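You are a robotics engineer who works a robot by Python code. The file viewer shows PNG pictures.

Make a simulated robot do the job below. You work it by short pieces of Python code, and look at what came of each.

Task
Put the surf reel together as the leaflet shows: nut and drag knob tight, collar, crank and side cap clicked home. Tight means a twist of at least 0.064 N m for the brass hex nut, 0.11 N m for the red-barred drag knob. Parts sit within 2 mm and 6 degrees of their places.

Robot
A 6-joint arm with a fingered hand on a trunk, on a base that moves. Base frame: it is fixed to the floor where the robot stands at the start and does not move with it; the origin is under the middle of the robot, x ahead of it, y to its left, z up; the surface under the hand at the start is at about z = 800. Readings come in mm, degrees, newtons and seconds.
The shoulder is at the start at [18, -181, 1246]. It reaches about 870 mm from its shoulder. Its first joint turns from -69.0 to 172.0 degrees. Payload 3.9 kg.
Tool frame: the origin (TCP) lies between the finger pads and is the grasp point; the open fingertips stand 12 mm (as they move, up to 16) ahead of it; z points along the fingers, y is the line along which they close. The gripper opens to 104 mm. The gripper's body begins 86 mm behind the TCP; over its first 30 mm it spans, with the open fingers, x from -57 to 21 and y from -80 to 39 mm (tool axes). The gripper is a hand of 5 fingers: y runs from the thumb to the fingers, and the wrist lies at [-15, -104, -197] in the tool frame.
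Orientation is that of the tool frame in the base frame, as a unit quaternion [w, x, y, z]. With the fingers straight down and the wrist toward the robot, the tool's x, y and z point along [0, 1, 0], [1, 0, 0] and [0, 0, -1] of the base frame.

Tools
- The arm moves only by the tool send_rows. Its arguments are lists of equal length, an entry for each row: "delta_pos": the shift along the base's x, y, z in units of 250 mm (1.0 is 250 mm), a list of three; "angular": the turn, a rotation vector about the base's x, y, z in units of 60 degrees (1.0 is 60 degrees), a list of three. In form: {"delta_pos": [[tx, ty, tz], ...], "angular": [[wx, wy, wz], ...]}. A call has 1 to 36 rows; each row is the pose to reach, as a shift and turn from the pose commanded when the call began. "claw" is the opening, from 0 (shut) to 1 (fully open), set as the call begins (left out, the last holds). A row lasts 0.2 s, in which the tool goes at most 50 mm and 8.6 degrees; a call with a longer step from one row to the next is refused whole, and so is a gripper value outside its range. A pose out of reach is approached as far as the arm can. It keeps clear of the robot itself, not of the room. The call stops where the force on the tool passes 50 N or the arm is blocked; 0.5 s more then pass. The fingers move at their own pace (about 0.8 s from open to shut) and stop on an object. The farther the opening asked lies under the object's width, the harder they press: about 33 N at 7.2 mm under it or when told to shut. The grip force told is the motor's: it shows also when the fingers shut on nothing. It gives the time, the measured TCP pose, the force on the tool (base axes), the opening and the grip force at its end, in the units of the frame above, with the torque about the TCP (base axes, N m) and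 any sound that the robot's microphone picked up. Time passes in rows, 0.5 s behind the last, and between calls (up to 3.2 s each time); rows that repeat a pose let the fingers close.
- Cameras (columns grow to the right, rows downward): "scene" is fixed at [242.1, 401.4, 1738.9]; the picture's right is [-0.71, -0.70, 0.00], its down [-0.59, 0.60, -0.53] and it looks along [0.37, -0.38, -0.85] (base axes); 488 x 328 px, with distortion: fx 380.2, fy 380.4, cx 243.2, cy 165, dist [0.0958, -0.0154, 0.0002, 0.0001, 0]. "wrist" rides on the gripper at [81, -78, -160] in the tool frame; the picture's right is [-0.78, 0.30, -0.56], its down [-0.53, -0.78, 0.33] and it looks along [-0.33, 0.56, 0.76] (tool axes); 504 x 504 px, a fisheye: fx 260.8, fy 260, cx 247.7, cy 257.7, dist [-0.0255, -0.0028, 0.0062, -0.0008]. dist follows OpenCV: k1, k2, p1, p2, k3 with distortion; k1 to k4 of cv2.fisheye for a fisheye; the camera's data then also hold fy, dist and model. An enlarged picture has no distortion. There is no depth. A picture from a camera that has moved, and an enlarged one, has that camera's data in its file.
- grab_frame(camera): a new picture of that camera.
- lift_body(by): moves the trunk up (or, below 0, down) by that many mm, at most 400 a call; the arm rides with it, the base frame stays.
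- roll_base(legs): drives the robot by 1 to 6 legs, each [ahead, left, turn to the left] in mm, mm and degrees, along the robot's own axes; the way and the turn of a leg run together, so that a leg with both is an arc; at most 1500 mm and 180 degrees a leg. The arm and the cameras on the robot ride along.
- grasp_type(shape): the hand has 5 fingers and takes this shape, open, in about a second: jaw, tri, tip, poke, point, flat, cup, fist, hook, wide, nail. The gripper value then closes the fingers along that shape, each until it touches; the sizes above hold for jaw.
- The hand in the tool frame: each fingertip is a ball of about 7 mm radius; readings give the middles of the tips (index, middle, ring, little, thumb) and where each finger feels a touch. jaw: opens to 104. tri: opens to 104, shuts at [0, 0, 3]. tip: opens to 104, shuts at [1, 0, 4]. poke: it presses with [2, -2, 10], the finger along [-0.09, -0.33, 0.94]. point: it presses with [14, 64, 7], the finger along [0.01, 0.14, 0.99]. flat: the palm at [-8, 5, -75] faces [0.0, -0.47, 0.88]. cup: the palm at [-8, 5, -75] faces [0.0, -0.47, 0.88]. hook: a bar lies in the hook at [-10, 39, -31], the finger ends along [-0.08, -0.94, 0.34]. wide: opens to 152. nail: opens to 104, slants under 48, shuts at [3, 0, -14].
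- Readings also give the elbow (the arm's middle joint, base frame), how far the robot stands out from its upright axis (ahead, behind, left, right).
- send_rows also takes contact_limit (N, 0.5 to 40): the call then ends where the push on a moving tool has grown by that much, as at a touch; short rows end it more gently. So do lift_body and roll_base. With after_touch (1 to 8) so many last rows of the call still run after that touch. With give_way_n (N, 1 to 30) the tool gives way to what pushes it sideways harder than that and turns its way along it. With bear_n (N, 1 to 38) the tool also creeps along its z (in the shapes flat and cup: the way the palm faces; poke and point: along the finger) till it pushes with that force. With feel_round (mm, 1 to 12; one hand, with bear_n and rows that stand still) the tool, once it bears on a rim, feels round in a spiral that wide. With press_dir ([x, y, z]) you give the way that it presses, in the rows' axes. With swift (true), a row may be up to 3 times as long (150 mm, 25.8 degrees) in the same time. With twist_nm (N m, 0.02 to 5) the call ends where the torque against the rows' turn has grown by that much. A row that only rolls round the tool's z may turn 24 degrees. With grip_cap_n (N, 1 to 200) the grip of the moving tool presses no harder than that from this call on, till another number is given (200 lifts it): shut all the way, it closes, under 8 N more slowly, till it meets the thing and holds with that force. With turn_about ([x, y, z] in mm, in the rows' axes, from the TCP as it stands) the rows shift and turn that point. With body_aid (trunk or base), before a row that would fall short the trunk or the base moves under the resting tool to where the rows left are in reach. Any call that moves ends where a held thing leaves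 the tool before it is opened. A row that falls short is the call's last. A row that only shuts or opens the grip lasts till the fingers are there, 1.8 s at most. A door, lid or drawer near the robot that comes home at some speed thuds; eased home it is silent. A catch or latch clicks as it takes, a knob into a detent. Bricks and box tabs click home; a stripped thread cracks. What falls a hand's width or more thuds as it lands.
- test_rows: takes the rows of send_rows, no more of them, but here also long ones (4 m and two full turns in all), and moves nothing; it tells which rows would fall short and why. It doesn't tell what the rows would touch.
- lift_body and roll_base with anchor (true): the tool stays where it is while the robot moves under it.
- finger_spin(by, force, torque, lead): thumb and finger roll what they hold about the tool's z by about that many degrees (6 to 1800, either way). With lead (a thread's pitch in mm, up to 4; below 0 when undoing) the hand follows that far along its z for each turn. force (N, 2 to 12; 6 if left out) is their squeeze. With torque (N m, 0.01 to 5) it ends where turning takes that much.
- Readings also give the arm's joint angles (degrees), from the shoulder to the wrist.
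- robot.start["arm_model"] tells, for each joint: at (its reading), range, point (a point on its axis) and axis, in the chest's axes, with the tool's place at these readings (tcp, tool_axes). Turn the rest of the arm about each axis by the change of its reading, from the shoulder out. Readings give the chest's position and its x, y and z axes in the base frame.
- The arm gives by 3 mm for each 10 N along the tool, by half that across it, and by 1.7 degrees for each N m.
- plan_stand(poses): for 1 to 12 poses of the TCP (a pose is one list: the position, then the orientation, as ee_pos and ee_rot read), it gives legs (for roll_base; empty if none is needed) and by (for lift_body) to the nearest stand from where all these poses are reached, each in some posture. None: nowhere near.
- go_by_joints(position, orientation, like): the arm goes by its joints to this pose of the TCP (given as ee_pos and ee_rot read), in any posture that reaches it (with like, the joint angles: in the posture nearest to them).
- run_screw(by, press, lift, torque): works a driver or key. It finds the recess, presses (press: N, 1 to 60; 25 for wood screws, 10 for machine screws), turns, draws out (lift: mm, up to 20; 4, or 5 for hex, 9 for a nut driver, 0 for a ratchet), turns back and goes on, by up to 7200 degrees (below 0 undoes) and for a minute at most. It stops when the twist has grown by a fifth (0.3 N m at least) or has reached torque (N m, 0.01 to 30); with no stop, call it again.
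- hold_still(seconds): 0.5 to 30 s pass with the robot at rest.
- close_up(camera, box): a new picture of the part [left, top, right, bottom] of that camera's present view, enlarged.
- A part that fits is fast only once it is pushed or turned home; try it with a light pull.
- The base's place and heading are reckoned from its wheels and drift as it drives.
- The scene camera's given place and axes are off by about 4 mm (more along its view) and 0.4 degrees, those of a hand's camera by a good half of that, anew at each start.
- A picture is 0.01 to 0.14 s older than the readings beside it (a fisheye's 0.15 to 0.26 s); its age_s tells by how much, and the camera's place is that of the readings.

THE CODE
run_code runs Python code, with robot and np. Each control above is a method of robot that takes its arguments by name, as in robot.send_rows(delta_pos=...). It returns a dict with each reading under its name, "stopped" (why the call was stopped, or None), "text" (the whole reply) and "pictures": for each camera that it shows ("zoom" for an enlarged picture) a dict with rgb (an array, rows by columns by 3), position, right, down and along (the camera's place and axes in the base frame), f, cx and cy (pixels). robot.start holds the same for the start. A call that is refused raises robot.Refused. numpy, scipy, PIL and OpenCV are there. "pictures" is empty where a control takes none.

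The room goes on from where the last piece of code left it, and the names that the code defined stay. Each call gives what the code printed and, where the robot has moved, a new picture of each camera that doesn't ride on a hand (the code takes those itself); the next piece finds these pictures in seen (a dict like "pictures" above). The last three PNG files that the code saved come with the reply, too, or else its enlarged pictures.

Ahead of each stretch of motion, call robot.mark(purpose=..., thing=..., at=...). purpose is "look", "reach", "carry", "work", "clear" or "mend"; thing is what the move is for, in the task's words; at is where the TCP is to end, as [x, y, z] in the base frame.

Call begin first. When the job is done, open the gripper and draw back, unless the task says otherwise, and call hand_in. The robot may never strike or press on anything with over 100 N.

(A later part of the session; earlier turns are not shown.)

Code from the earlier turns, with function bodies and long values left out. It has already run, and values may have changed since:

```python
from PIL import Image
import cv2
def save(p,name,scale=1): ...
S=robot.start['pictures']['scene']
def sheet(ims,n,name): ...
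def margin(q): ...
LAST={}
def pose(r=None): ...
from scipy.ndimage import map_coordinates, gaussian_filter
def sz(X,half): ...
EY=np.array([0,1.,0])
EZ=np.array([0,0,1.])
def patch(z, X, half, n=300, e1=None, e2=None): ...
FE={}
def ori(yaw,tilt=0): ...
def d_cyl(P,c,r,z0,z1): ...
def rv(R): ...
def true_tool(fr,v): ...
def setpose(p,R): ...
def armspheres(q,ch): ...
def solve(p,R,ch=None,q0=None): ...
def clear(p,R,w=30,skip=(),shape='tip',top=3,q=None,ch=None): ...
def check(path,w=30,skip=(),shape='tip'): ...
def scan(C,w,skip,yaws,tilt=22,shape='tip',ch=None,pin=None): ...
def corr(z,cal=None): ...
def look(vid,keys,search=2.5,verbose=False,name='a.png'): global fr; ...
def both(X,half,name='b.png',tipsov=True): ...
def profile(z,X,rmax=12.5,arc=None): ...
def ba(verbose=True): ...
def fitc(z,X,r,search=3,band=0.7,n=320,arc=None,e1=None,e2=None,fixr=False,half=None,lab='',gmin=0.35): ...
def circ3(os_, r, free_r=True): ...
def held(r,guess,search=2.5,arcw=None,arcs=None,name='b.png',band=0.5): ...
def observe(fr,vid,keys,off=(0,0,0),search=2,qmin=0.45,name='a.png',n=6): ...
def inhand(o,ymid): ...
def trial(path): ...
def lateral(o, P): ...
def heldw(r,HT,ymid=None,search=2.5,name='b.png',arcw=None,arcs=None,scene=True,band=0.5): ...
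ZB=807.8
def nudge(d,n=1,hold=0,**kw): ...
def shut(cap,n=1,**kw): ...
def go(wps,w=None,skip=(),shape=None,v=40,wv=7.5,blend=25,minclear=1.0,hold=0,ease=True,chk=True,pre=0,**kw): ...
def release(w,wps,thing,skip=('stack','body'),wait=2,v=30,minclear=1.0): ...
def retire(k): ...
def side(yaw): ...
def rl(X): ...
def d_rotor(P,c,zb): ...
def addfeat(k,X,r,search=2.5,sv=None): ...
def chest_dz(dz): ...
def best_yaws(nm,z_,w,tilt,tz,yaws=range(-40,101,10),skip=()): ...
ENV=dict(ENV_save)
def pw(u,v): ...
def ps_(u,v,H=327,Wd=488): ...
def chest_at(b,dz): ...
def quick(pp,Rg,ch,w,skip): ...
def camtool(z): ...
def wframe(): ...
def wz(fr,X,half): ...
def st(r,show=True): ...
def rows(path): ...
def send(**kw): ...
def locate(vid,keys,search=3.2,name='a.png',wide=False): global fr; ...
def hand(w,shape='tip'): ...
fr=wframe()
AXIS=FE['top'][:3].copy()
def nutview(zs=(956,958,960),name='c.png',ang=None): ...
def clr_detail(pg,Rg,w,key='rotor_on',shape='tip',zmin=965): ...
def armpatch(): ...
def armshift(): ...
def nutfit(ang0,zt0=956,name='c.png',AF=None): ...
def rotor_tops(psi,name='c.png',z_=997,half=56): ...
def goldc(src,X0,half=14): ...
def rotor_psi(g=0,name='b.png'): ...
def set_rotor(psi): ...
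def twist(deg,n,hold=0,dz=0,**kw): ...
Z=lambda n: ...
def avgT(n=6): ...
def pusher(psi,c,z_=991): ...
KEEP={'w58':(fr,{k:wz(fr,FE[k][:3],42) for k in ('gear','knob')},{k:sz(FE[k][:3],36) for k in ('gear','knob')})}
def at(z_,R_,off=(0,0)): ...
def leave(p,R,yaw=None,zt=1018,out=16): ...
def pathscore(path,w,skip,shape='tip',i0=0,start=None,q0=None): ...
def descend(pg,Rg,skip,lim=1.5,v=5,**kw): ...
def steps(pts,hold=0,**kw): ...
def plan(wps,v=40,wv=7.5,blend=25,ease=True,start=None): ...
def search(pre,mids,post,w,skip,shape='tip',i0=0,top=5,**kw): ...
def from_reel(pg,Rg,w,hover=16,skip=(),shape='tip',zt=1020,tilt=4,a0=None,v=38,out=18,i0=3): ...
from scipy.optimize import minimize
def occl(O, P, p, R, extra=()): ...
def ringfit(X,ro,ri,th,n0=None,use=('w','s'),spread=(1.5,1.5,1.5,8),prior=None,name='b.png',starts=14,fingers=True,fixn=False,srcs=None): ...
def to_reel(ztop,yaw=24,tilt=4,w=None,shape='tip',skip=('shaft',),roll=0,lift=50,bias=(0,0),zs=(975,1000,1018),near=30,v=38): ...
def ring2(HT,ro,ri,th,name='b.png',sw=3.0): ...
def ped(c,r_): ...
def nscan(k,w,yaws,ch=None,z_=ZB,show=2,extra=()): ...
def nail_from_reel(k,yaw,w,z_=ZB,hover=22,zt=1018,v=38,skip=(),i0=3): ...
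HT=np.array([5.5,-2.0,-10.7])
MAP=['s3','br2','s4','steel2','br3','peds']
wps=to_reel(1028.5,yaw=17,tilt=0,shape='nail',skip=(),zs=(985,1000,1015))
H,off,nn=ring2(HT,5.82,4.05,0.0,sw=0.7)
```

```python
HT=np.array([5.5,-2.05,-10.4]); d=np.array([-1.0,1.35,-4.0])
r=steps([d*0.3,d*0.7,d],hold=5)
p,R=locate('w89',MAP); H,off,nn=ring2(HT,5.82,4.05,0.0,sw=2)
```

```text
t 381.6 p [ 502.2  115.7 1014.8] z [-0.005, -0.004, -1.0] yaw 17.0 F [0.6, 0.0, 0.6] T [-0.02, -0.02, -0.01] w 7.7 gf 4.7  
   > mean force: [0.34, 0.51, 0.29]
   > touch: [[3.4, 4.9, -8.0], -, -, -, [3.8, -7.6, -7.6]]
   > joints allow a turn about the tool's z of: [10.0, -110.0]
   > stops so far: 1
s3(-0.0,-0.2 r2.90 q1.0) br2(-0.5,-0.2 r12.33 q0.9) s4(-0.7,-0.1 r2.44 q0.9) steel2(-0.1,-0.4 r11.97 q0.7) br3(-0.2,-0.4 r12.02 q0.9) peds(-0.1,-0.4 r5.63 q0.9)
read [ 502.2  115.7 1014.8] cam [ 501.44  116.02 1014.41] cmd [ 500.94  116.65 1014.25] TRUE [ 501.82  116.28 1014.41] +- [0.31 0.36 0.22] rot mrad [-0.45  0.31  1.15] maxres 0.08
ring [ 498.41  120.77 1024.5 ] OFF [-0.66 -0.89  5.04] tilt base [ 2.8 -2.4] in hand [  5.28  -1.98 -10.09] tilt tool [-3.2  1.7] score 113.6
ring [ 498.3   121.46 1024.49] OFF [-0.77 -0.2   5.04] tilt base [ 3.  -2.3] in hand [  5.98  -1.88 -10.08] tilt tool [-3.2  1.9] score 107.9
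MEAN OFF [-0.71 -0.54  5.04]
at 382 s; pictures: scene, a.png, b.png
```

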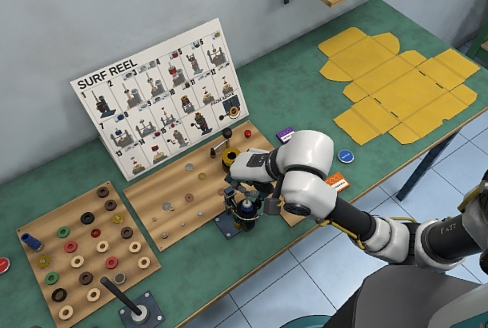

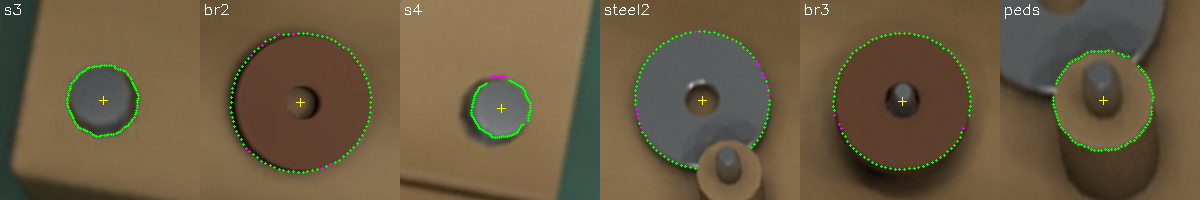

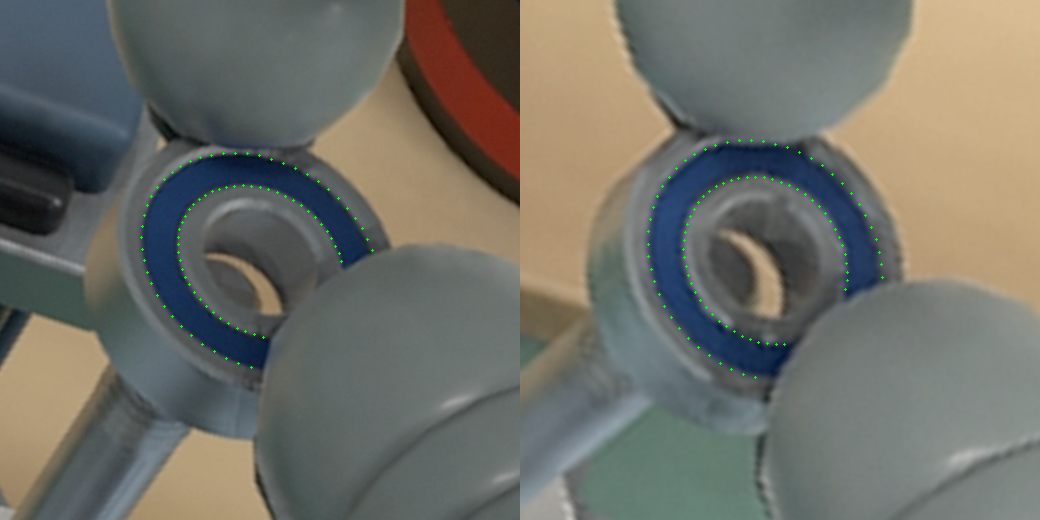

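```python
d=np.array([0.75,0.3,0])
r=steps([d*0.6+[0,0,0.2],d,d+[0,0,-0.7],d+[0,0,-1.8],d+[0,0,-3.3],d+[0,0,-5.5],d+[0,0,-8.5],d+[0,0,-12]],hold=2,contact_limit=1.8)
p,R=locate('w90',MAP); X=p+R@HT; print(X-AXIS,LAST['fingertips']); both(X,22)
```

```text
t 383.6 p [ 501.5  116.7 1008.8] z [-0.005, -0.004, -1.0] yaw 17.0 F [0.8, 0.6, -0.1] T [-0.03, 0.01, 0.01] w 7.7 gf 5.1 STOP: stopped in row 8: the force on the tool changed by as much as was asked; the commanded pose now lies on the row's line, as far along as the tool got
   > touch: [[5.5, 5.1, -7.6], -, -, -, [3.5, -7.7, -9.2]]
   > joints allow a turn about the tool's z of: [10.0, -110.0]
   > stops so far: 1
   > stopped in row 8: the force on the tool changed by as much as was asked; the commanded pose now lies on the row's line, as far along as the tool got
s3(0.5,-1.2 r2.90 q1.0) br2(-0.0,-2.1 r12.10 q0.8) s4(-0.1,-2.1 r2.45 q0.9) steel2(0.7,-1.4 r11.96 q0.8) br3(0.6,-1.4 r12.03 q1.0) peds(0.7,-1.4 r5.63 q1.0)
read [ 501.5  116.7 1008.8] cam [ 501.66  116.55 1010.15] cmd [ 501.5  116.7 1008.8] TRUE [ 501.82  117.7  1009.13] +- [0.3  0.37 0.22] rot mrad [ 0.62 -0.16  1.09] maxres 0.11
[-0.79  0.75  0.06] [[3.9, 10.2, -14.7], [-8.9, -2.1, -57.2], [-24.9, -4.7, -63.6], [-36.9, -5.4, -68.7], [2.0, -13.3, -14.5]]
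at 384 s; pictures: scene, a.png, b.png
```

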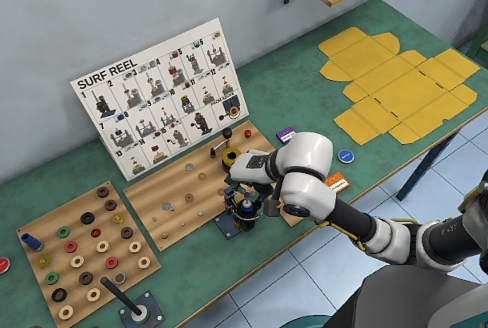

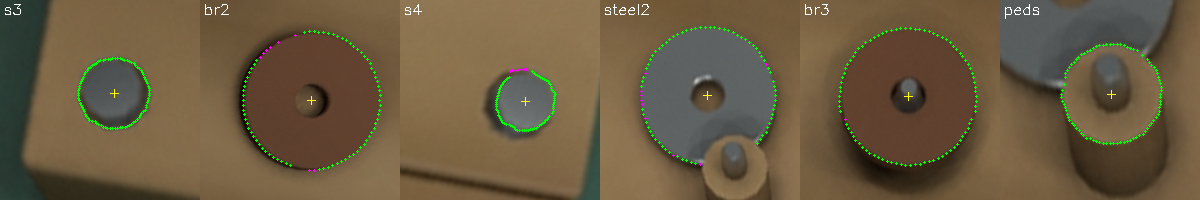

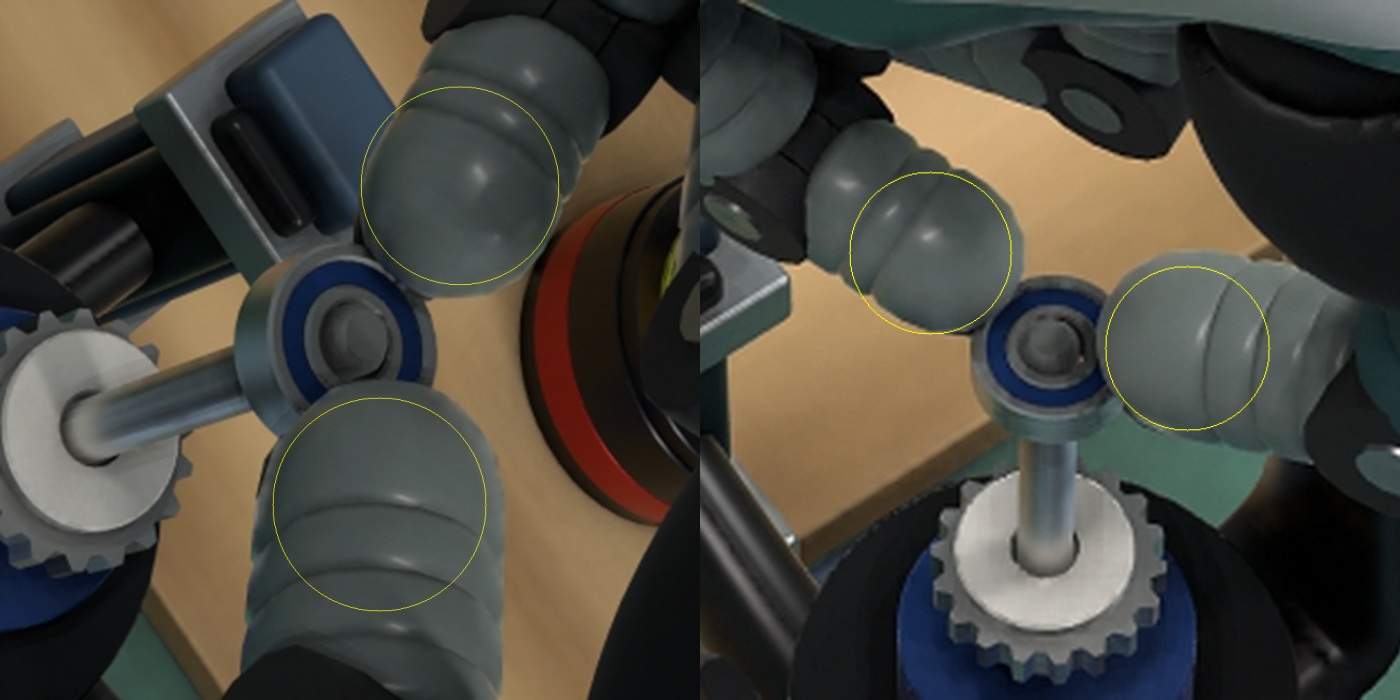

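```python
r=steps([[0.5,-0.4,-z_] for z_ in (2,6,11,16,21,25,27)],hold=1,contact_limit=3.5)
p,R=locate('w91',MAP); X=p+R@HT; print(X-AXIS,X[2],clear(p,R,20,('shaft',),'nail',2))
Xs=np.r_[FE['spool'][:2],838]; O=corr(S)['position']; d=(Xs-O); d[2]=0; d/=np.linalg.norm(d); e1=np.cross(d,EZ)
zs_=sz(Xs,50); im=patch(zs_,Xs,45,900,e1=e1,e2=-EZ); 
zk=KEEP['s322']['crank']; im2=patch(zk,Xs,45,900,e1=e1,e2=-EZ)
save(zk,'c.png'); both(X,24)
```

```text
t 385.5 p [502.9 116.  983.8] z [-0.005, -0.004, -1.0] yaw 17.0 F [-0.1, 0.0, -0.1] T [0.01, -0.01, 0.01] w 7.3 gf 5.1  
   > touch: [[4.3, 4.0, -7.8], -, -, -, [3.7, -8.0, -9.1]]
   > joints allow a turn about the tool's z of: [10.0, -110.0]
   > stops so far: 1
s3(0.4,-0.4 r2.90 q1.0) br2(-0.2,-0.4 r12.06 q0.8) s4(-0.8,0.3 r2.91 q0.9) steel2(0.5,-0.5 r12.00 q0.7) br3(0.2,-0.5 r12.03 q0.9) peds(0.4,-0.5 r5.64 q0.9)
read [502.9 116.  983.8] cam [502.65 116.37 983.53] cmd [502.  116.3 981.8] TRUE [502.75 116.84 983.51] +- [0.28 0.36 0.23] rot mrad [-1.33  0.44  1.44] maxres 0.39
[  0.13  -0.11 -25.56] 993.8965979060446 [(6.0, 'rotor_on', 'thumb'), (11.8, 'gear_on', 'thumb')]
at 386 s; pictures: scene, a.png, c.png, b.png
```

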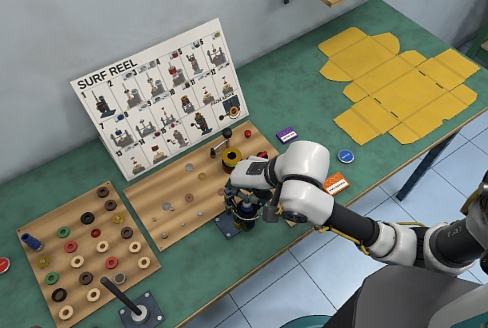

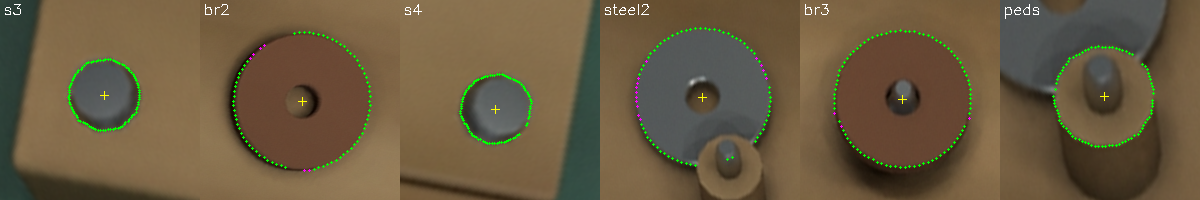

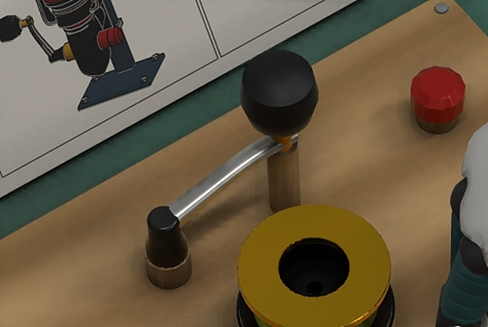

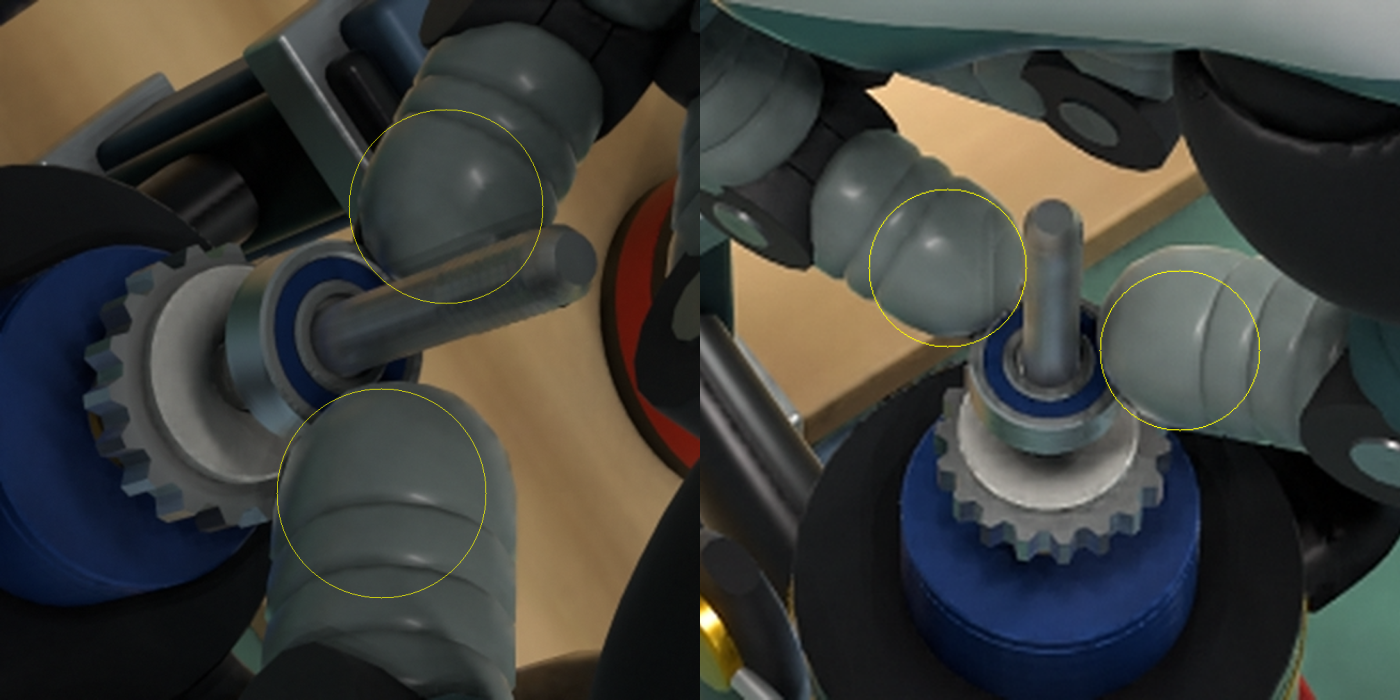

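```python
ENV['gear_on']=lambda P:d_cyl(P,AXIS,10.6,973,984)
scan(np.r_[FE['spool'][:2],855],72,('spool','board'),range(0,111,10),tilt=0,shape='tri',pin=np.array([0,-0.5,3.4]))
for z_ in (1074,1060,1040,1008):
    out=[]
    for yaw in range(-30,111,10):
        q,e=solve(np.r_[AXIS[:2],z_],ori(yaw,0),q0=np.array([0,25,130,20,-80,10.])); m=margin(q)
        out.append('%d:%s'%(yaw,('%d(j%d)'%(m.min(),m.argmin())) if e<1 else 'X'))
    print(z_,' '.join(out))
```

```text
0 50 [6, 27, 85, 9, -58, 31] [(-2.9, 'crank', 'fing1'), (18.3, 'rotor_on', 'wristj'), (32.1, 'shaft', 'wristj')]
   10 53 [5, 30, 85, 18, -55, 20] [(-8.0, 'crank', 'curl3'), (33.7, 'rotor_on', 'wristj'), (42.4, 'ped2', 'thumb')]
   20 56 [5, 33, 85, 28, -54, 7] [(-9.4, 'crank', 'curl3'), (37.2, 'ped2', 'thumb'), (41.6, 'knob', 'thumb')]
   30 58 [5, 35, 84, 39, -53, -6] [(-6.8, 'crank', 'curl3'), (32.9, 'ped2', 'thumb'), (36.1, 'knob', 'thumb')]
   40 60 [7, 37, 81, 49, -55, -21] [(-3.6, 'crank', 'curl3'), (30.0, 'ped2', 'thumb'), (32.0, 'knob', 'thumb')]
   50 57 [10, 39, 77, 58, -58, -35] [(-2.0, 'crank', 'curl3'), (28.6, 'ped2', 'thumb'), (29.7, 'knob', 'thumb')]
   60 51 [14, 39, 72, 65, -64, -49] [(-1.7, 'crank', 'curl3'), (28.8, 'ped2', 'thumb'), (29.7, 'knob', 'thumb')]
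   70 45 [19, 38, 65, 68, -70, -62] [(0.8, 'crank', 'curl3'), (30.6, 'ped2', 'thumb'), (31.8, 'knob', 'thumb')]
   80 38 [26, 37, 57, 69, -77, -75] [(5.9, 'crank', 'curl3'), (33.9, 'ped2', 'thumb'), (35.8, 'knob', 'thumb')]
   90 31 [33, 36, 46, 66, -84, -88] [(12.6, 'crank', 'curl3'), (38.4, 'ped2', 'thumb'), (41.2, 'knob', 'thumb')]
   100 23 [47, 33, 25, 58, -87, -106] [(11.2, 'crank', 'thumb'), (43.8, 'ped2', 'thumb'), (47.5, 'knob', 'thumb')]
   110 X17 [59, 31, 6, 49, -87, -122] [(5.9, 'crank', 'thumb'), (49.6, 'ped2', 'thumb'), (54.3, 'knob', 'thumb')]
1074 -30:6(j4) -20:6(j4) -10:6(j4) 0:4(j4) 10:3(j4) 20:3(j2) 30:1(j2) 40:1(j2) 50:2(j2) 60:4(j2) 70:7(j2) 80:10(j2) 90:14(j2) 100:18(j2) 110:19(j4)
1060 -30:8(j1) -20:9(j4) -10:8(j4) 0:7(j4) 10:6(j2) 20:4(j2) 30:2(j2) 40:2(j2) 50:3(j2) 60:5(j2) 70:8(j2) 80:11(j2) 90:15(j2) 100:18(j2) 110:19(j4)
1040 -30:8(j1) -20:10(j1) -10:12(j4) 0:10(j2) 10:7(j2) 20:5(j2) 30:4(j2) 40:4(j2) 50:5(j2) 60:7(j2) 70:9(j2) 80:12(j2) 90:16(j2) 100:20(j2) 110:19(j4)
1008 -30:9(j1) -20:11(j1) -10:14(j1) 0:13(j2) 10:10(j2) 20:8(j2) 30:7(j2) 40:7(j2) 50:8(j2) 60:10(j2) 70:12(j2) 80:15(j2) 90:18(j2) 100:22(j2) 110:19(j4)
at 386 s; pictures: none, as the robot has not moved
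```

```python
TPIN=np.array([0,-0.5,3.4]); Rg=ori(87,0); pg=np.r_[FE['spool'][:2],855.5]-Rg@TPIN
p,R=pose()
pre=[(np.r_[p[:2],1018],None,10)]
mids=[[(np.array([x_,y_,z_]),ori(yw,0),35)] for (x_,y_) in ((560,100),(580,85),(565,120),(590,110)) for z_ in (985,1005,1015) for yw in (17,35,52,70)]
post=[(pg+[0,0,75],Rg,35),(pg+[0,0,28],Rg)]
m=search(pre,mids,post,22,('board',),'nail',i0=3,top=2,v=38)
print(clear(pg+[0,0,28],Rg,104,(),'tri',4))
robot.mark(purpose='reach',thing='spool',at=pg.round().tolist())
r=go(pre+m+post,w=22,pre=2,hold=0,shape='nail',grip_cap_n=20,v=38,minclear=0)
r=st(robot.grasp_type(shape='tri')); print(LAST['fingertips'])
p,R=locate('w92',['br2','s4','br1','spool']); print('off',p-pg); both(FE['spool'][:3],55)
Xc=np.r_[AXIS[:2],983.6]; im=patch(sz(Xc,26),Xc,20,600).copy(); cv2.circle(im,(300,300),int(5.82*15),(0,255,0),1); Image.fromarray(im).save('c.png')
```

```text
271 {'n': 15, 'dq': 13, 'tot': 184, 'err': np.float64(0.2), 'mm': np.float64(9.2), 'cl': (11.9, 'shaft', 'thumb', 3)} [([590, 110, 985], 35)]
272 {'n': 15, 'dq': 13, 'tot': 186, 'err': np.float64(0.2), 'mm': np.float64(9.2), 'cl': (15.1, 'shaft', 'thumb', 3)} [([590, 110, 1005], 35)]
[(26.8, 'crank', 'curl2'), (29.8, 'spool', 'thumb'), (54.4, 'knob', 'thumb'), (60.6, 'cap', 'thumb')]
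rows 17 clear [(2.7, 'shaft', 'thumb', 4), (5.9, 'rotor_on', 'thumb', 0), (7.9, 'gear_on', 'thumb', 0), (24.1, 'crank', 'thumb', 16)] jmargin 9.2 ikerr 0.2 dq 13
t 390.5 p [671.8   2.  886.4] z [-0.004, 0.002, -1.0] yaw 86.7 F [-0.4, -0.8, 0.3] T [-0.02, 0.01, 0.01] w 23.0 gf 0.1  
   > joints allow a turn about the tool's z of: [210.0, -20.0]
   > stops so far: 1
   err [ 1.04 -1.11 -0.5 ] [ 0.12  0.23 -0.32]
t 391.4 p [671.7   1.9 886.3] z [-0.004, 0.002, -1.0] yaw 86.7 F [-0.3, 0.5, -0.3] T [0.01, -0.03, -0.03] w 96.3 gf 0.0  
   > stops so far: 1
[[8.7, 57.9, 3.2], [-9.6, 54.7, 5.1], [-25.3, -6.8, -55.7], [-35.5, -7.1, -62.0], [0.7, -57.9, 1.6]]
br2(-1.8,1.4 r12.10 q0.9) s4(-1.1,0.7 r2.46 q1.0) br1(-0.5,2.8 r12.17 q0.9) spool(-0.3,2.1 r12.82 q1.0)
read [671.7   1.9 886.3] cam [669.53   4.21 887.2 ] cmd [670.02   2.57 885.19] TRUE [670.55   2.94 885.26] +- [0.15 0.14 0.23] rot mrad [-0.36  0.19 -0.95] maxres 0.26
off [-0.21 -0.18 26.36]
at 392 s; pictures: scene, a.png, b.png, c.png
```

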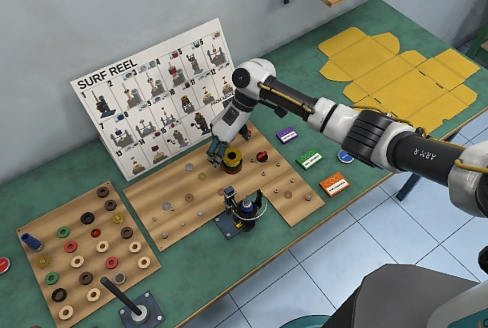

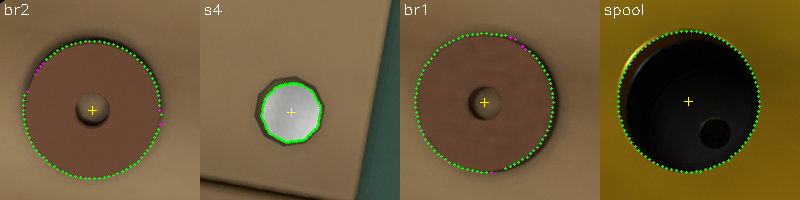

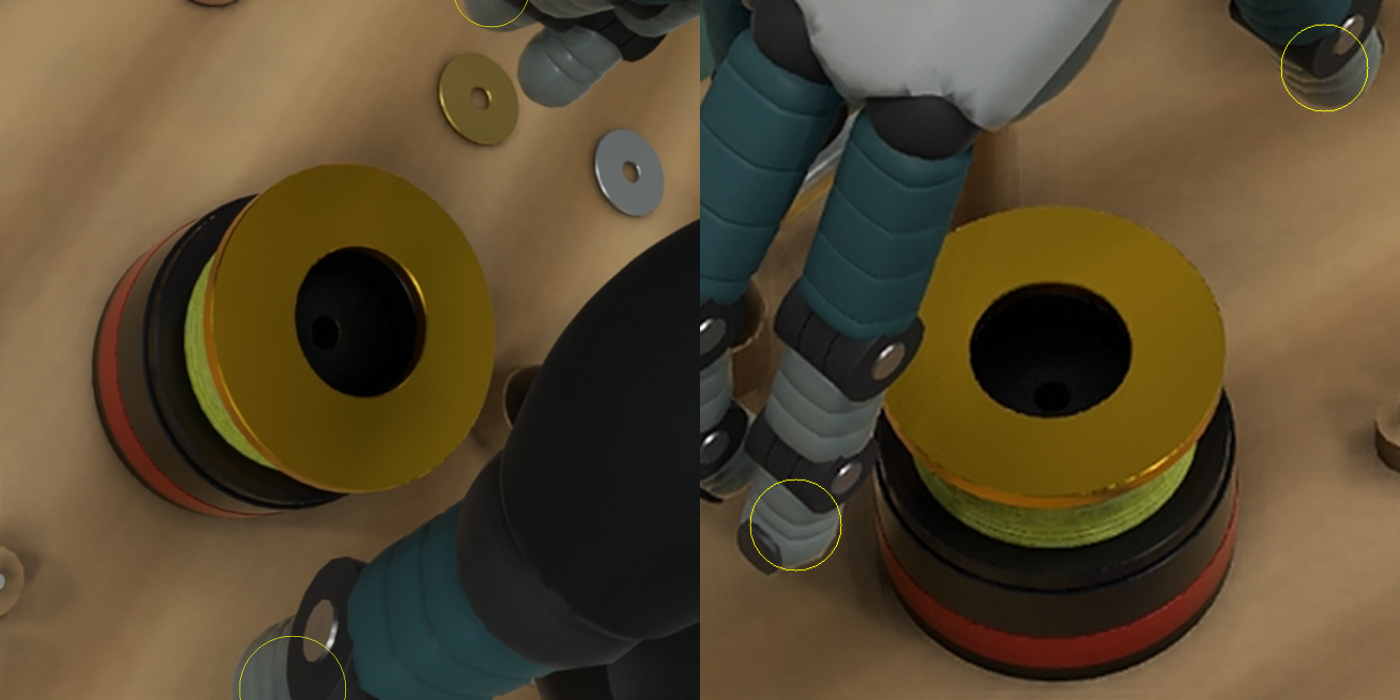

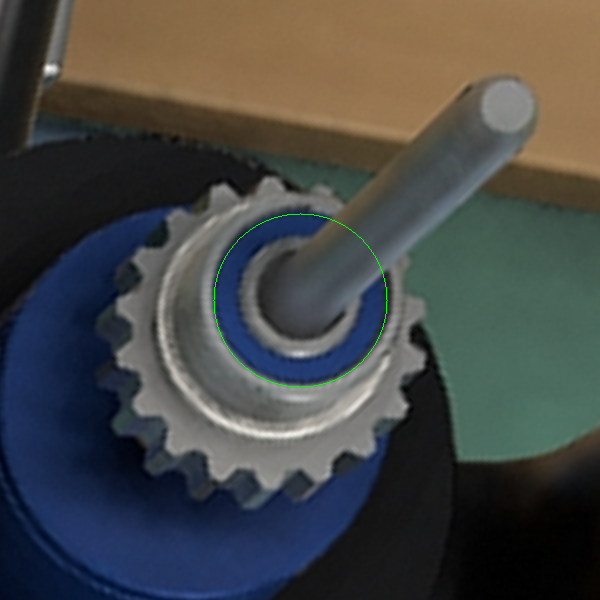

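```python
Xs=FE['spool'][:3].copy()
a=fitc(wz(fr,Xs,38),Xs,27.6,search=1.5,n=600,band=0.8); b=fitc(sz(Xs,38),Xs,27.6,search=1.5,n=600,band=0.8); print(a['C'],a['r'],a['q'],b['C'],b['r'],b['q'])
Xb=np.r_[Xs[:2],ZB+0.5]; c=fitc(sz(Xb,40),Xb,29.5,search=2,n=600,band=0.9,arc=[(75,190)],gmin=0.2); print('skirt',c['C'],c['r'],c['q'])
sheet([a['vis'],b['vis'],c['vis']],3,'c.png')
p,R=pose()
r=go([(np.r_[pg[:2],p[2]-6],Rg,4),(pg,Rg)],w=70,v=6,ease=False,skip=('spool',),shape='tri',hold=3,contact_limit=3)
p,R=locate('w93',['br2','s4','br1','spool']); print('off',p-pg,LAST['fingertips']); both(FE['spool'][:3],55)
```

```text
[670.54   2.65 860.96] 27.434513160395085 0.7 [670.3    3.52 860.96] 28.286178382217276 0.5
skirt [670.62   2.73 808.3 ] 28.927555555581492 1.0
rows 8 clear [(10.6, 'crank', 'curl3', 4), (37.5, 'ped2', 'thumb', 4), (39.6, 'board', 'thumb', 4), (40.2, 'knob', 'thumb', 4)] jmargin 31.4 ikerr 0.1 dq 6
t 393.4 p [669.8   3.2 860.5] z [-0.004, 0.002, -1.0] yaw 86.9 F [0.0, 1.0, 0.7] T [0.01, 0.02, 0.02] w 71.3 gf 0.1  
   > mean force: [0.13, -0.12, 0.03]
   > joints allow a turn about the tool's z of: [200.0, -10.0]
   > stops so far: 1
   err [-0.96  0.09  1.6 ] [ 0.12  0.23 -0.09]
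br2(-0.8,-0.4 r12.00 q0.9) s4(-0.7,-0.5 r2.43 q1.0) br1(-0.4,-0.4 r12.02 q0.9) spool(-0.9,-0.6 r12.67 q1.0)
read [669.8   3.2 860.5] cam [671.08   3.1  859.71] cmd [670.23   2.75 858.83] TRUE [671.74   3.66 859.76] +- [0.12 0.12 0.21] rot mrad [-0.24 -0.4   0.43] maxres 0.22
off [0.98 0.55 0.86] [[9.3, 41.6, 3.5], [-8.8, 41.8, 3.5], [-25.3, -6.8, -55.7], [-36.8, -8.4, -61.4], [0.0, -42.5, 2.6]]
at 393 s; pictures: scene, c.png, a.png, b.png
```

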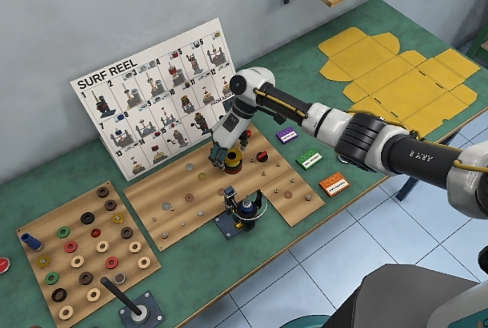

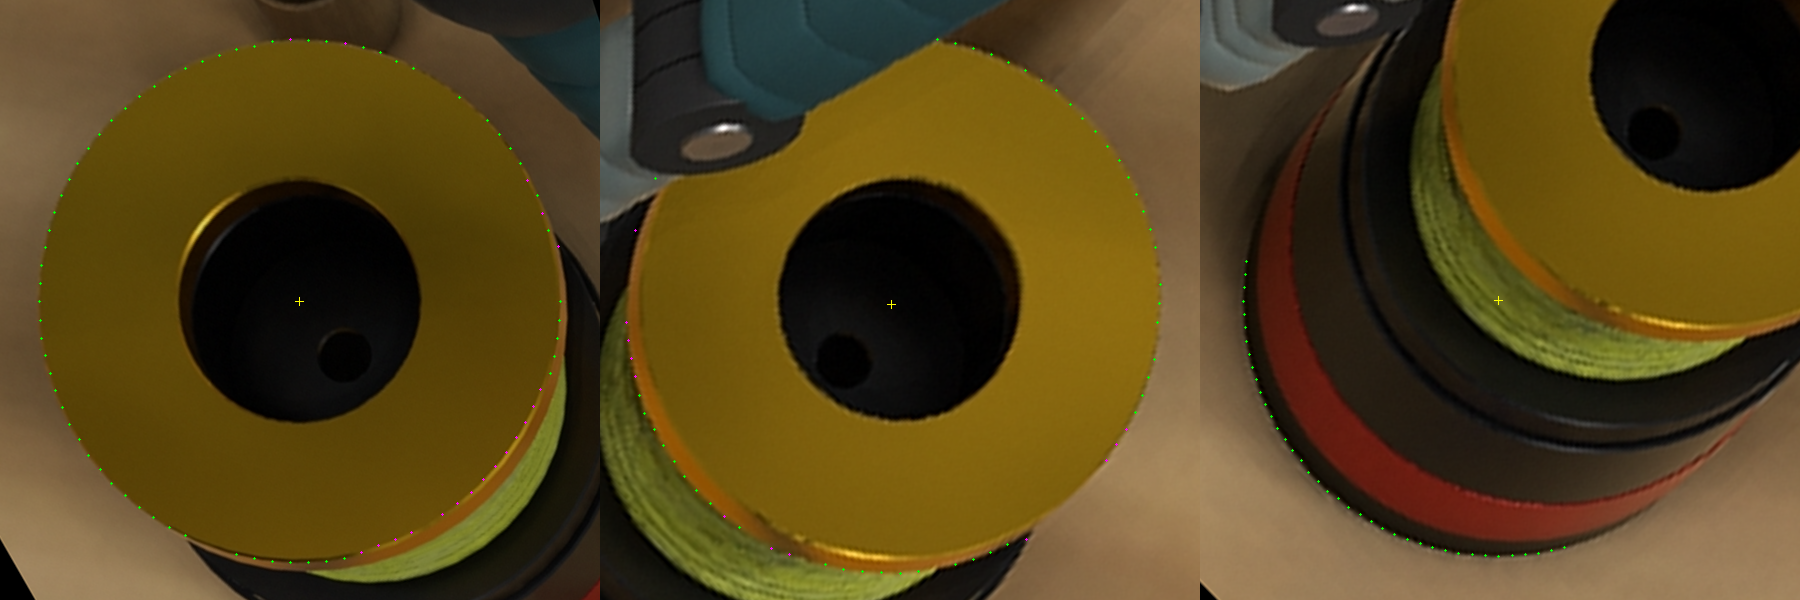

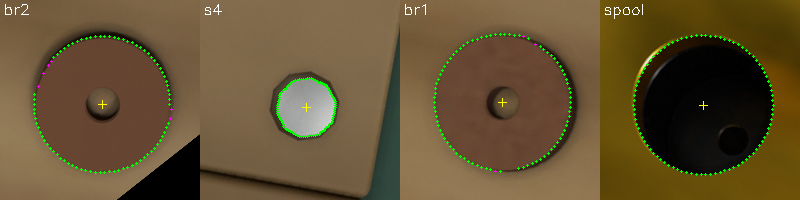

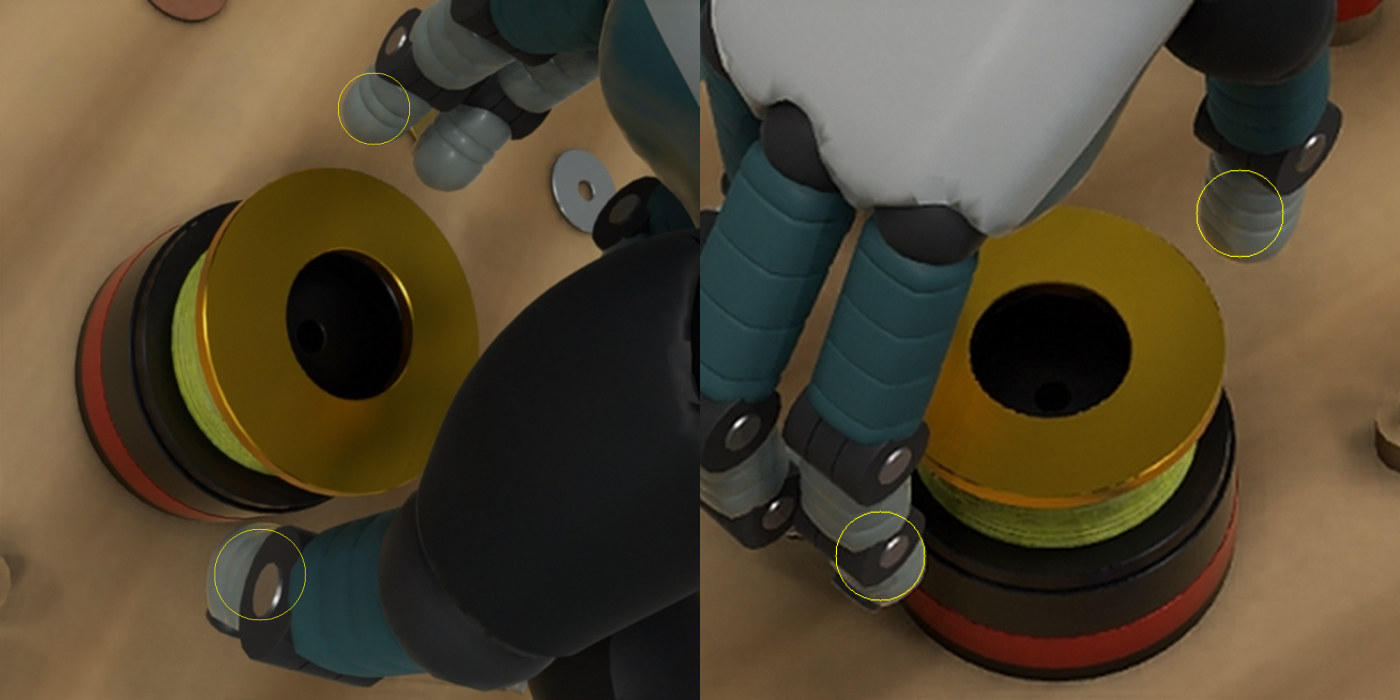

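```python
r=shut(8,n=4); print(LAST['fingertips'])
robot.mark(purpose='carry',thing='spool',at=np.r_[AXIS[:2],1076].round().tolist())
SP0=FE.pop('spool'); retire('spool')
r=steps([[0,0,3],[0,0,10],[0,0,20],[0,0,26]],hold=3)
p,R=locate('w94',['br2','s4','br1']); print(LAST['fingertips'])
C,nn=ringfit(p+R@np.array([0,-0.5,-1.3]),27.5,12.65,0.0,fingers=True,spread=(1.5,1.5,1.5,3),starts=6)
```

```text
t 395.6 p [670.    3.3 860.4] z [-0.004, 0.004, -1.0] yaw 86.9 F [0.9, -0.2, 0.4] T [0.04, -0.04, -0.02] w 38.9 gf 7.8  
   > mean force: [0.04, 0.1, 0.19]
   > touch: [[6.5, 22.3, -3.0], [-7.9, 21.8, 0.6], -, -, [-0.6, -26.3, -7.0]]
   > joints allow a turn about the tool's z of: [200.0, -10.0]
   > stops so far: 1
tips [9.9, 23.8, 2.1] [-0.2, -28.8, 2.9]
[[9.9, 23.8, 2.1], [-9.0, 25.0, 4.5], [-25.2, -7.1, -62.5], [-35.3, -7.0, -68.6], [-0.2, -28.8, 2.9]]
t 397.1 p [672.2   4.3 887.3] z [-0.004, 0.002, -1.0] yaw 86.9 F [-0.1, 0.7, 0.1] T [-0.01, -0.01, -0.01] w 38.1 gf 7.9  
   > mean force: [-0.59, -0.11, -0.2]
   > touch: [[7.0, 23.4, -2.8], [-8.0, 22.4, 0.3], -, -, [-1.1, -25.2, -6.5]]
   > joints allow a turn about the tool's z of: [210.0, -20.0]
   > stops so far: 1
br2(-2.6,-0.3 r12.09 q0.9) s4(-2.0,-0.9 r2.45 q1.0) br1(-1.5,0.7 r12.09 q0.8)
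read [672.2   4.3 887.3] cam [669.87   3.94 887.98] cmd [670.23   2.75 884.83] TRUE [671.59   4.4  886.17] +- [0.17 0.19 0.25] rot mrad [ 0.01 -0.91 -0.57] maxres 0.08
[[7.8, 23.1, 3.8], [-9.0, 25.0, 4.5], [-25.4, -5.3, -64.8], [-37.0, -5.5, -71.0], [-0.2, -28.8, 2.9]]
ring [674.92   3.61 896.18] OFF [ 175.85 -118.05 -123.27] tilt base [8.  4.6] in hand [ -3.34  -0.62 -10.02] tilt tool [-7.6  4.9] score 159.1
at 397 s; pictures: scene, a.png, b.png
```

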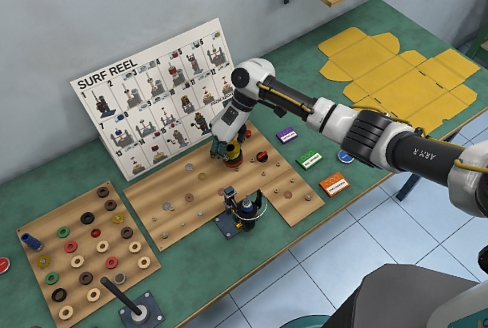

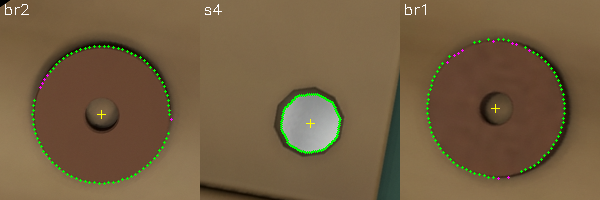

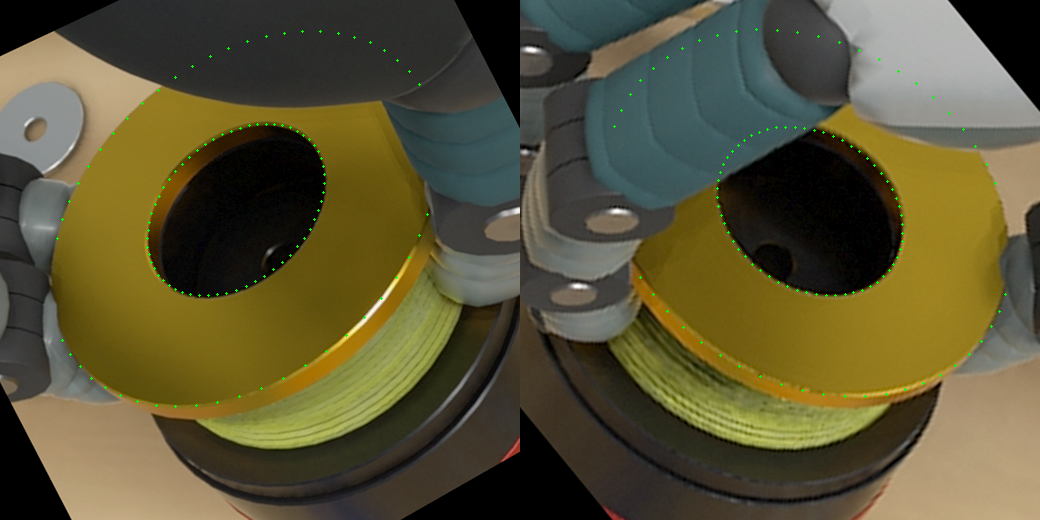

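```python
def occl_hand(O,P,p,R,grow=0.0):
    C_,r_,l_=hand(LAST['gripper_width']+4,LAST['shape']); C_=C_@R.T+p; bad=np.zeros(len(P),bool); D=P-O; L_=np.linalg.norm(D,axis=1); D=D/L_[:,None]
    for c,rr,l in zip(C_,r_,l_):
        if l=='cam' and np.linalg.norm(c-O)<60: continue
        t=np.clip((c-O)@D.T,0,L_); bad|=np.linalg.norm(O+D*t[:,None]-c,axis=1)<rr+grow
    return bad
def multifit(X,n0,circles,half,ctr=0,use=('w','s'),spread=(1,1,1,2),name='b.png',starts=6,srcs=None,occ=True,prior=None,n=700,levels=(0.6,0.28,0.13),quiet=False):
    X=np.array(X,float); n0=np.array(n0,float); n0/=np.linalg.norm(n0); u0=np.cross(n0,EY if abs(n0[1])<0.7 else EZ); u0/=np.linalg.norm(u0); v0=np.cross(n0,u0)
    p,R=pose(); V_=[]; Xc=X-n0*ctr
    for s_ in (srcs or [wz(fr,Xc,half+5) if k=='w' else sz(Xc,half+5) for k in use]):
        O=corr(s_)['position']; d=(Xc-O)/np.linalg.norm(Xc-O); e1=np.cross(d,EZ); e1/=np.linalg.norm(e1); e2=np.cross(d,e1); sc=n/2/half
        im=patch(s_,Xc,half,n,e1,e2); f=np.sqrt(im.astype(np.float32)+8); G=[]
        for sg in levels:
            G.append((np.stack([gaussian_filter(f[...,k],sg*sc,order=(0,1)) for k in range(3)],-1)*sg*sc,np.stack([gaussian_filter(f[...,k],sg*sc,order=(1,0)) for k in range(3)],-1)*sg*sc))
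        V_.append((im,G,O,d,e1,e2,n,sc))
    t=np.radians(np.arange(0,360,5.))
    def geom(x):
        nn=n0+np.tan(np.radians(x[3]))*u0+np.tan(np.radians(x[4]))*v0; nn/=np.linalg.norm(nn); a=np.cross(v0,nn); a/=np.linalg.norm(a); b=np.cross(nn,a)
        return X+x[:3],nn,np.cos(t)[:,None]*a+np.sin(t)[:,None]*b,-np.sin(t)[:,None]*a+np.cos(t)[:,None]*b
    def pj(P,v):
        im,G,O,d,e1,e2,n,sc=v; Q=O+(P-O)*(((Xc-O)@d)/((P-O)@d))[:,None]-Xc; return np.c_[Q@e1,Q@e2]*sc+(n-1)/2
    C0,nn0,rad0,_=geom(np.zeros(5)); masks=[]
    for v in V_:
        ms=[]
        for r_,dz,mode,wt in circles:
            P=C0+rad0*r_-nn0*dz; to=v[2]-P; to/=np.linalg.norm(to,axis=1)[:,None]; face=(rad0*to).sum(1); up=(to@nn0).mean()
            m={'all':face>-9,'near':face>0.06,'far':face<-0.15,'top':(face>0.06)|(up>0),'bot':(face>0.06)|(up<0)}[mode]
            ms.append(m&~(occl_hand(v[2],P,p,R) if occ else False))
        masks.append(ms)
    def pts(x,vi):
        C,nn,rad,tan=geom(x); v=V_[vi]; P=[];T=[];Wt=[]
        for (r_,dz,mode,wt),m in zip(circles,masks[vi]):
            P.append((C+rad*r_-nn*dz)[m]); T.append(tan[m]); Wt.append(np.full(m.sum(),wt))
        P=np.vstack(P); uv=pj(P,v); tt=pj(P+0.1*np.vstack(T),v)-uv; tt/=np.linalg.norm(tt,axis=1)[:,None]; return uv,np.c_[tt[:,1],-tt[:,0]],np.concatenate(Wt)
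    def cost(x,lv):
        s=0
        for vi,v in enumerate(V_):
            uv,nr,wt=pts(x,vi); gx,gy=v[1][lv]; uv=np.clip(uv,0,v[6]-1.001); i=uv.astype(int); f=uv-i
            def bl(g): return (g[i[:,1],i[:,0]]*(1-f[:,:1])+g[i[:,1],i[:,0]+1]*f[:,:1])*(1-f[:,1:])+(g[i[:,1]+1,i[:,0]]*(1-f[:,:1])+g[i[:,1]+1,i[:,0]+1]*f[:,:1])*f[:,1:]
            GX,GY=bl(gx),bl(gy); gn=np.linalg.norm(GX*nr[:,:1]+GY*nr[:,1:],axis=1); gt=np.linalg.norm(-GX*nr[:,1:]+GY*nr[:,:1],axis=1)
            s+=(wt*np.sqrt(np.maximum(gn-gt,0)+0.01)).sum()
        return -s+(prior(X+x[:3]) if prior else 0)+(x[3]**2+x[4]**2)*0.002
    rng=np.random.default_rng(0); sp=np.array([spread[0],spread[1],spread[2],spread[3],spread[3]]); res=[]
    def nm(x,lv,k): return minimize(cost,x,args=(lv,),method='Nelder-Mead',options=dict(initial_simplex=np.vstack([x,x+np.diag([.6,.6,.9,spread[3]*.6,spread[3]*.6])*k]),xatol=0.02,fatol=0.01,maxfev=350))
    cand=sorted([(cost(x,0),i,x) for i,x in enumerate([np.zeros(5)]+[rng.normal(size=5)*sp for i in range(400)])],key=lambda c:c[0])[:starts]
    for c,i,x in cand:
        x=nm(x,0,1).x; s=nm(x,1,0.5); res.append((s.fun,i,s.x))
    res.sort(key=lambda c:c[0]); res=[nm(c[2],2,0.2) for c in res[:3]]; s=min(res,key=lambda s:s.fun); C,nn,_,_=geom(s.x); ims=[]
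    for vi,v in enumerate(V_):
        im=(255*(v[0]/255.)**0.65).astype(np.uint8)
        for u_ in pts(s.x,vi)[0]: cv2.circle(im,tuple(np.round(u_).astype(int)),1,(0,255,0),-1)
        ims.append(im)
    if name: sheet(ims,len(ims),name)
    if not quiet: print('fit',C.round(2),'OFF',(C-AXIS).round(2),'axis',nn.round(4),'tilt',np.degrees(nn[:2]).round(1),'in hand',(R.T@(C-p)).round(2),'axis tool',(R.T@nn).round(4),'score',round(-s.fun,1))
    return C,nn
SPC=[(27.5,0.3,'all',1),(12.65,0,'all',1),(27.5,3,'near',0.6),(29,52.7,'near',2),(2.85,12.8,'all',0.3)]
C,nn=multifit(C,nn,SPC,48,ctr=24)
Cw,nw=multifit(C,nn,SPC,48,ctr=24,use=('w',),name='c.png')
```

```text
fit [675.13   3.48 896.16] OFF [ 176.06 -118.18 -123.29] axis [0.13 0.06 0.99] tilt [7.4 3.7] in hand [ -3.55  -0.74 -10.  ] axis tool [-0.12  0.07 -0.99] score 363.5
fit [675.1    3.78 895.69] OFF [ 176.03 -117.88 -123.77] axis [0.13 0.07 0.99] tilt [7.3 4. ] in hand [-3.52 -0.44 -9.53] axis tool [-0.12  0.07 -0.99] score 197.8
at 397 s; pictures: b.png, c.png
```

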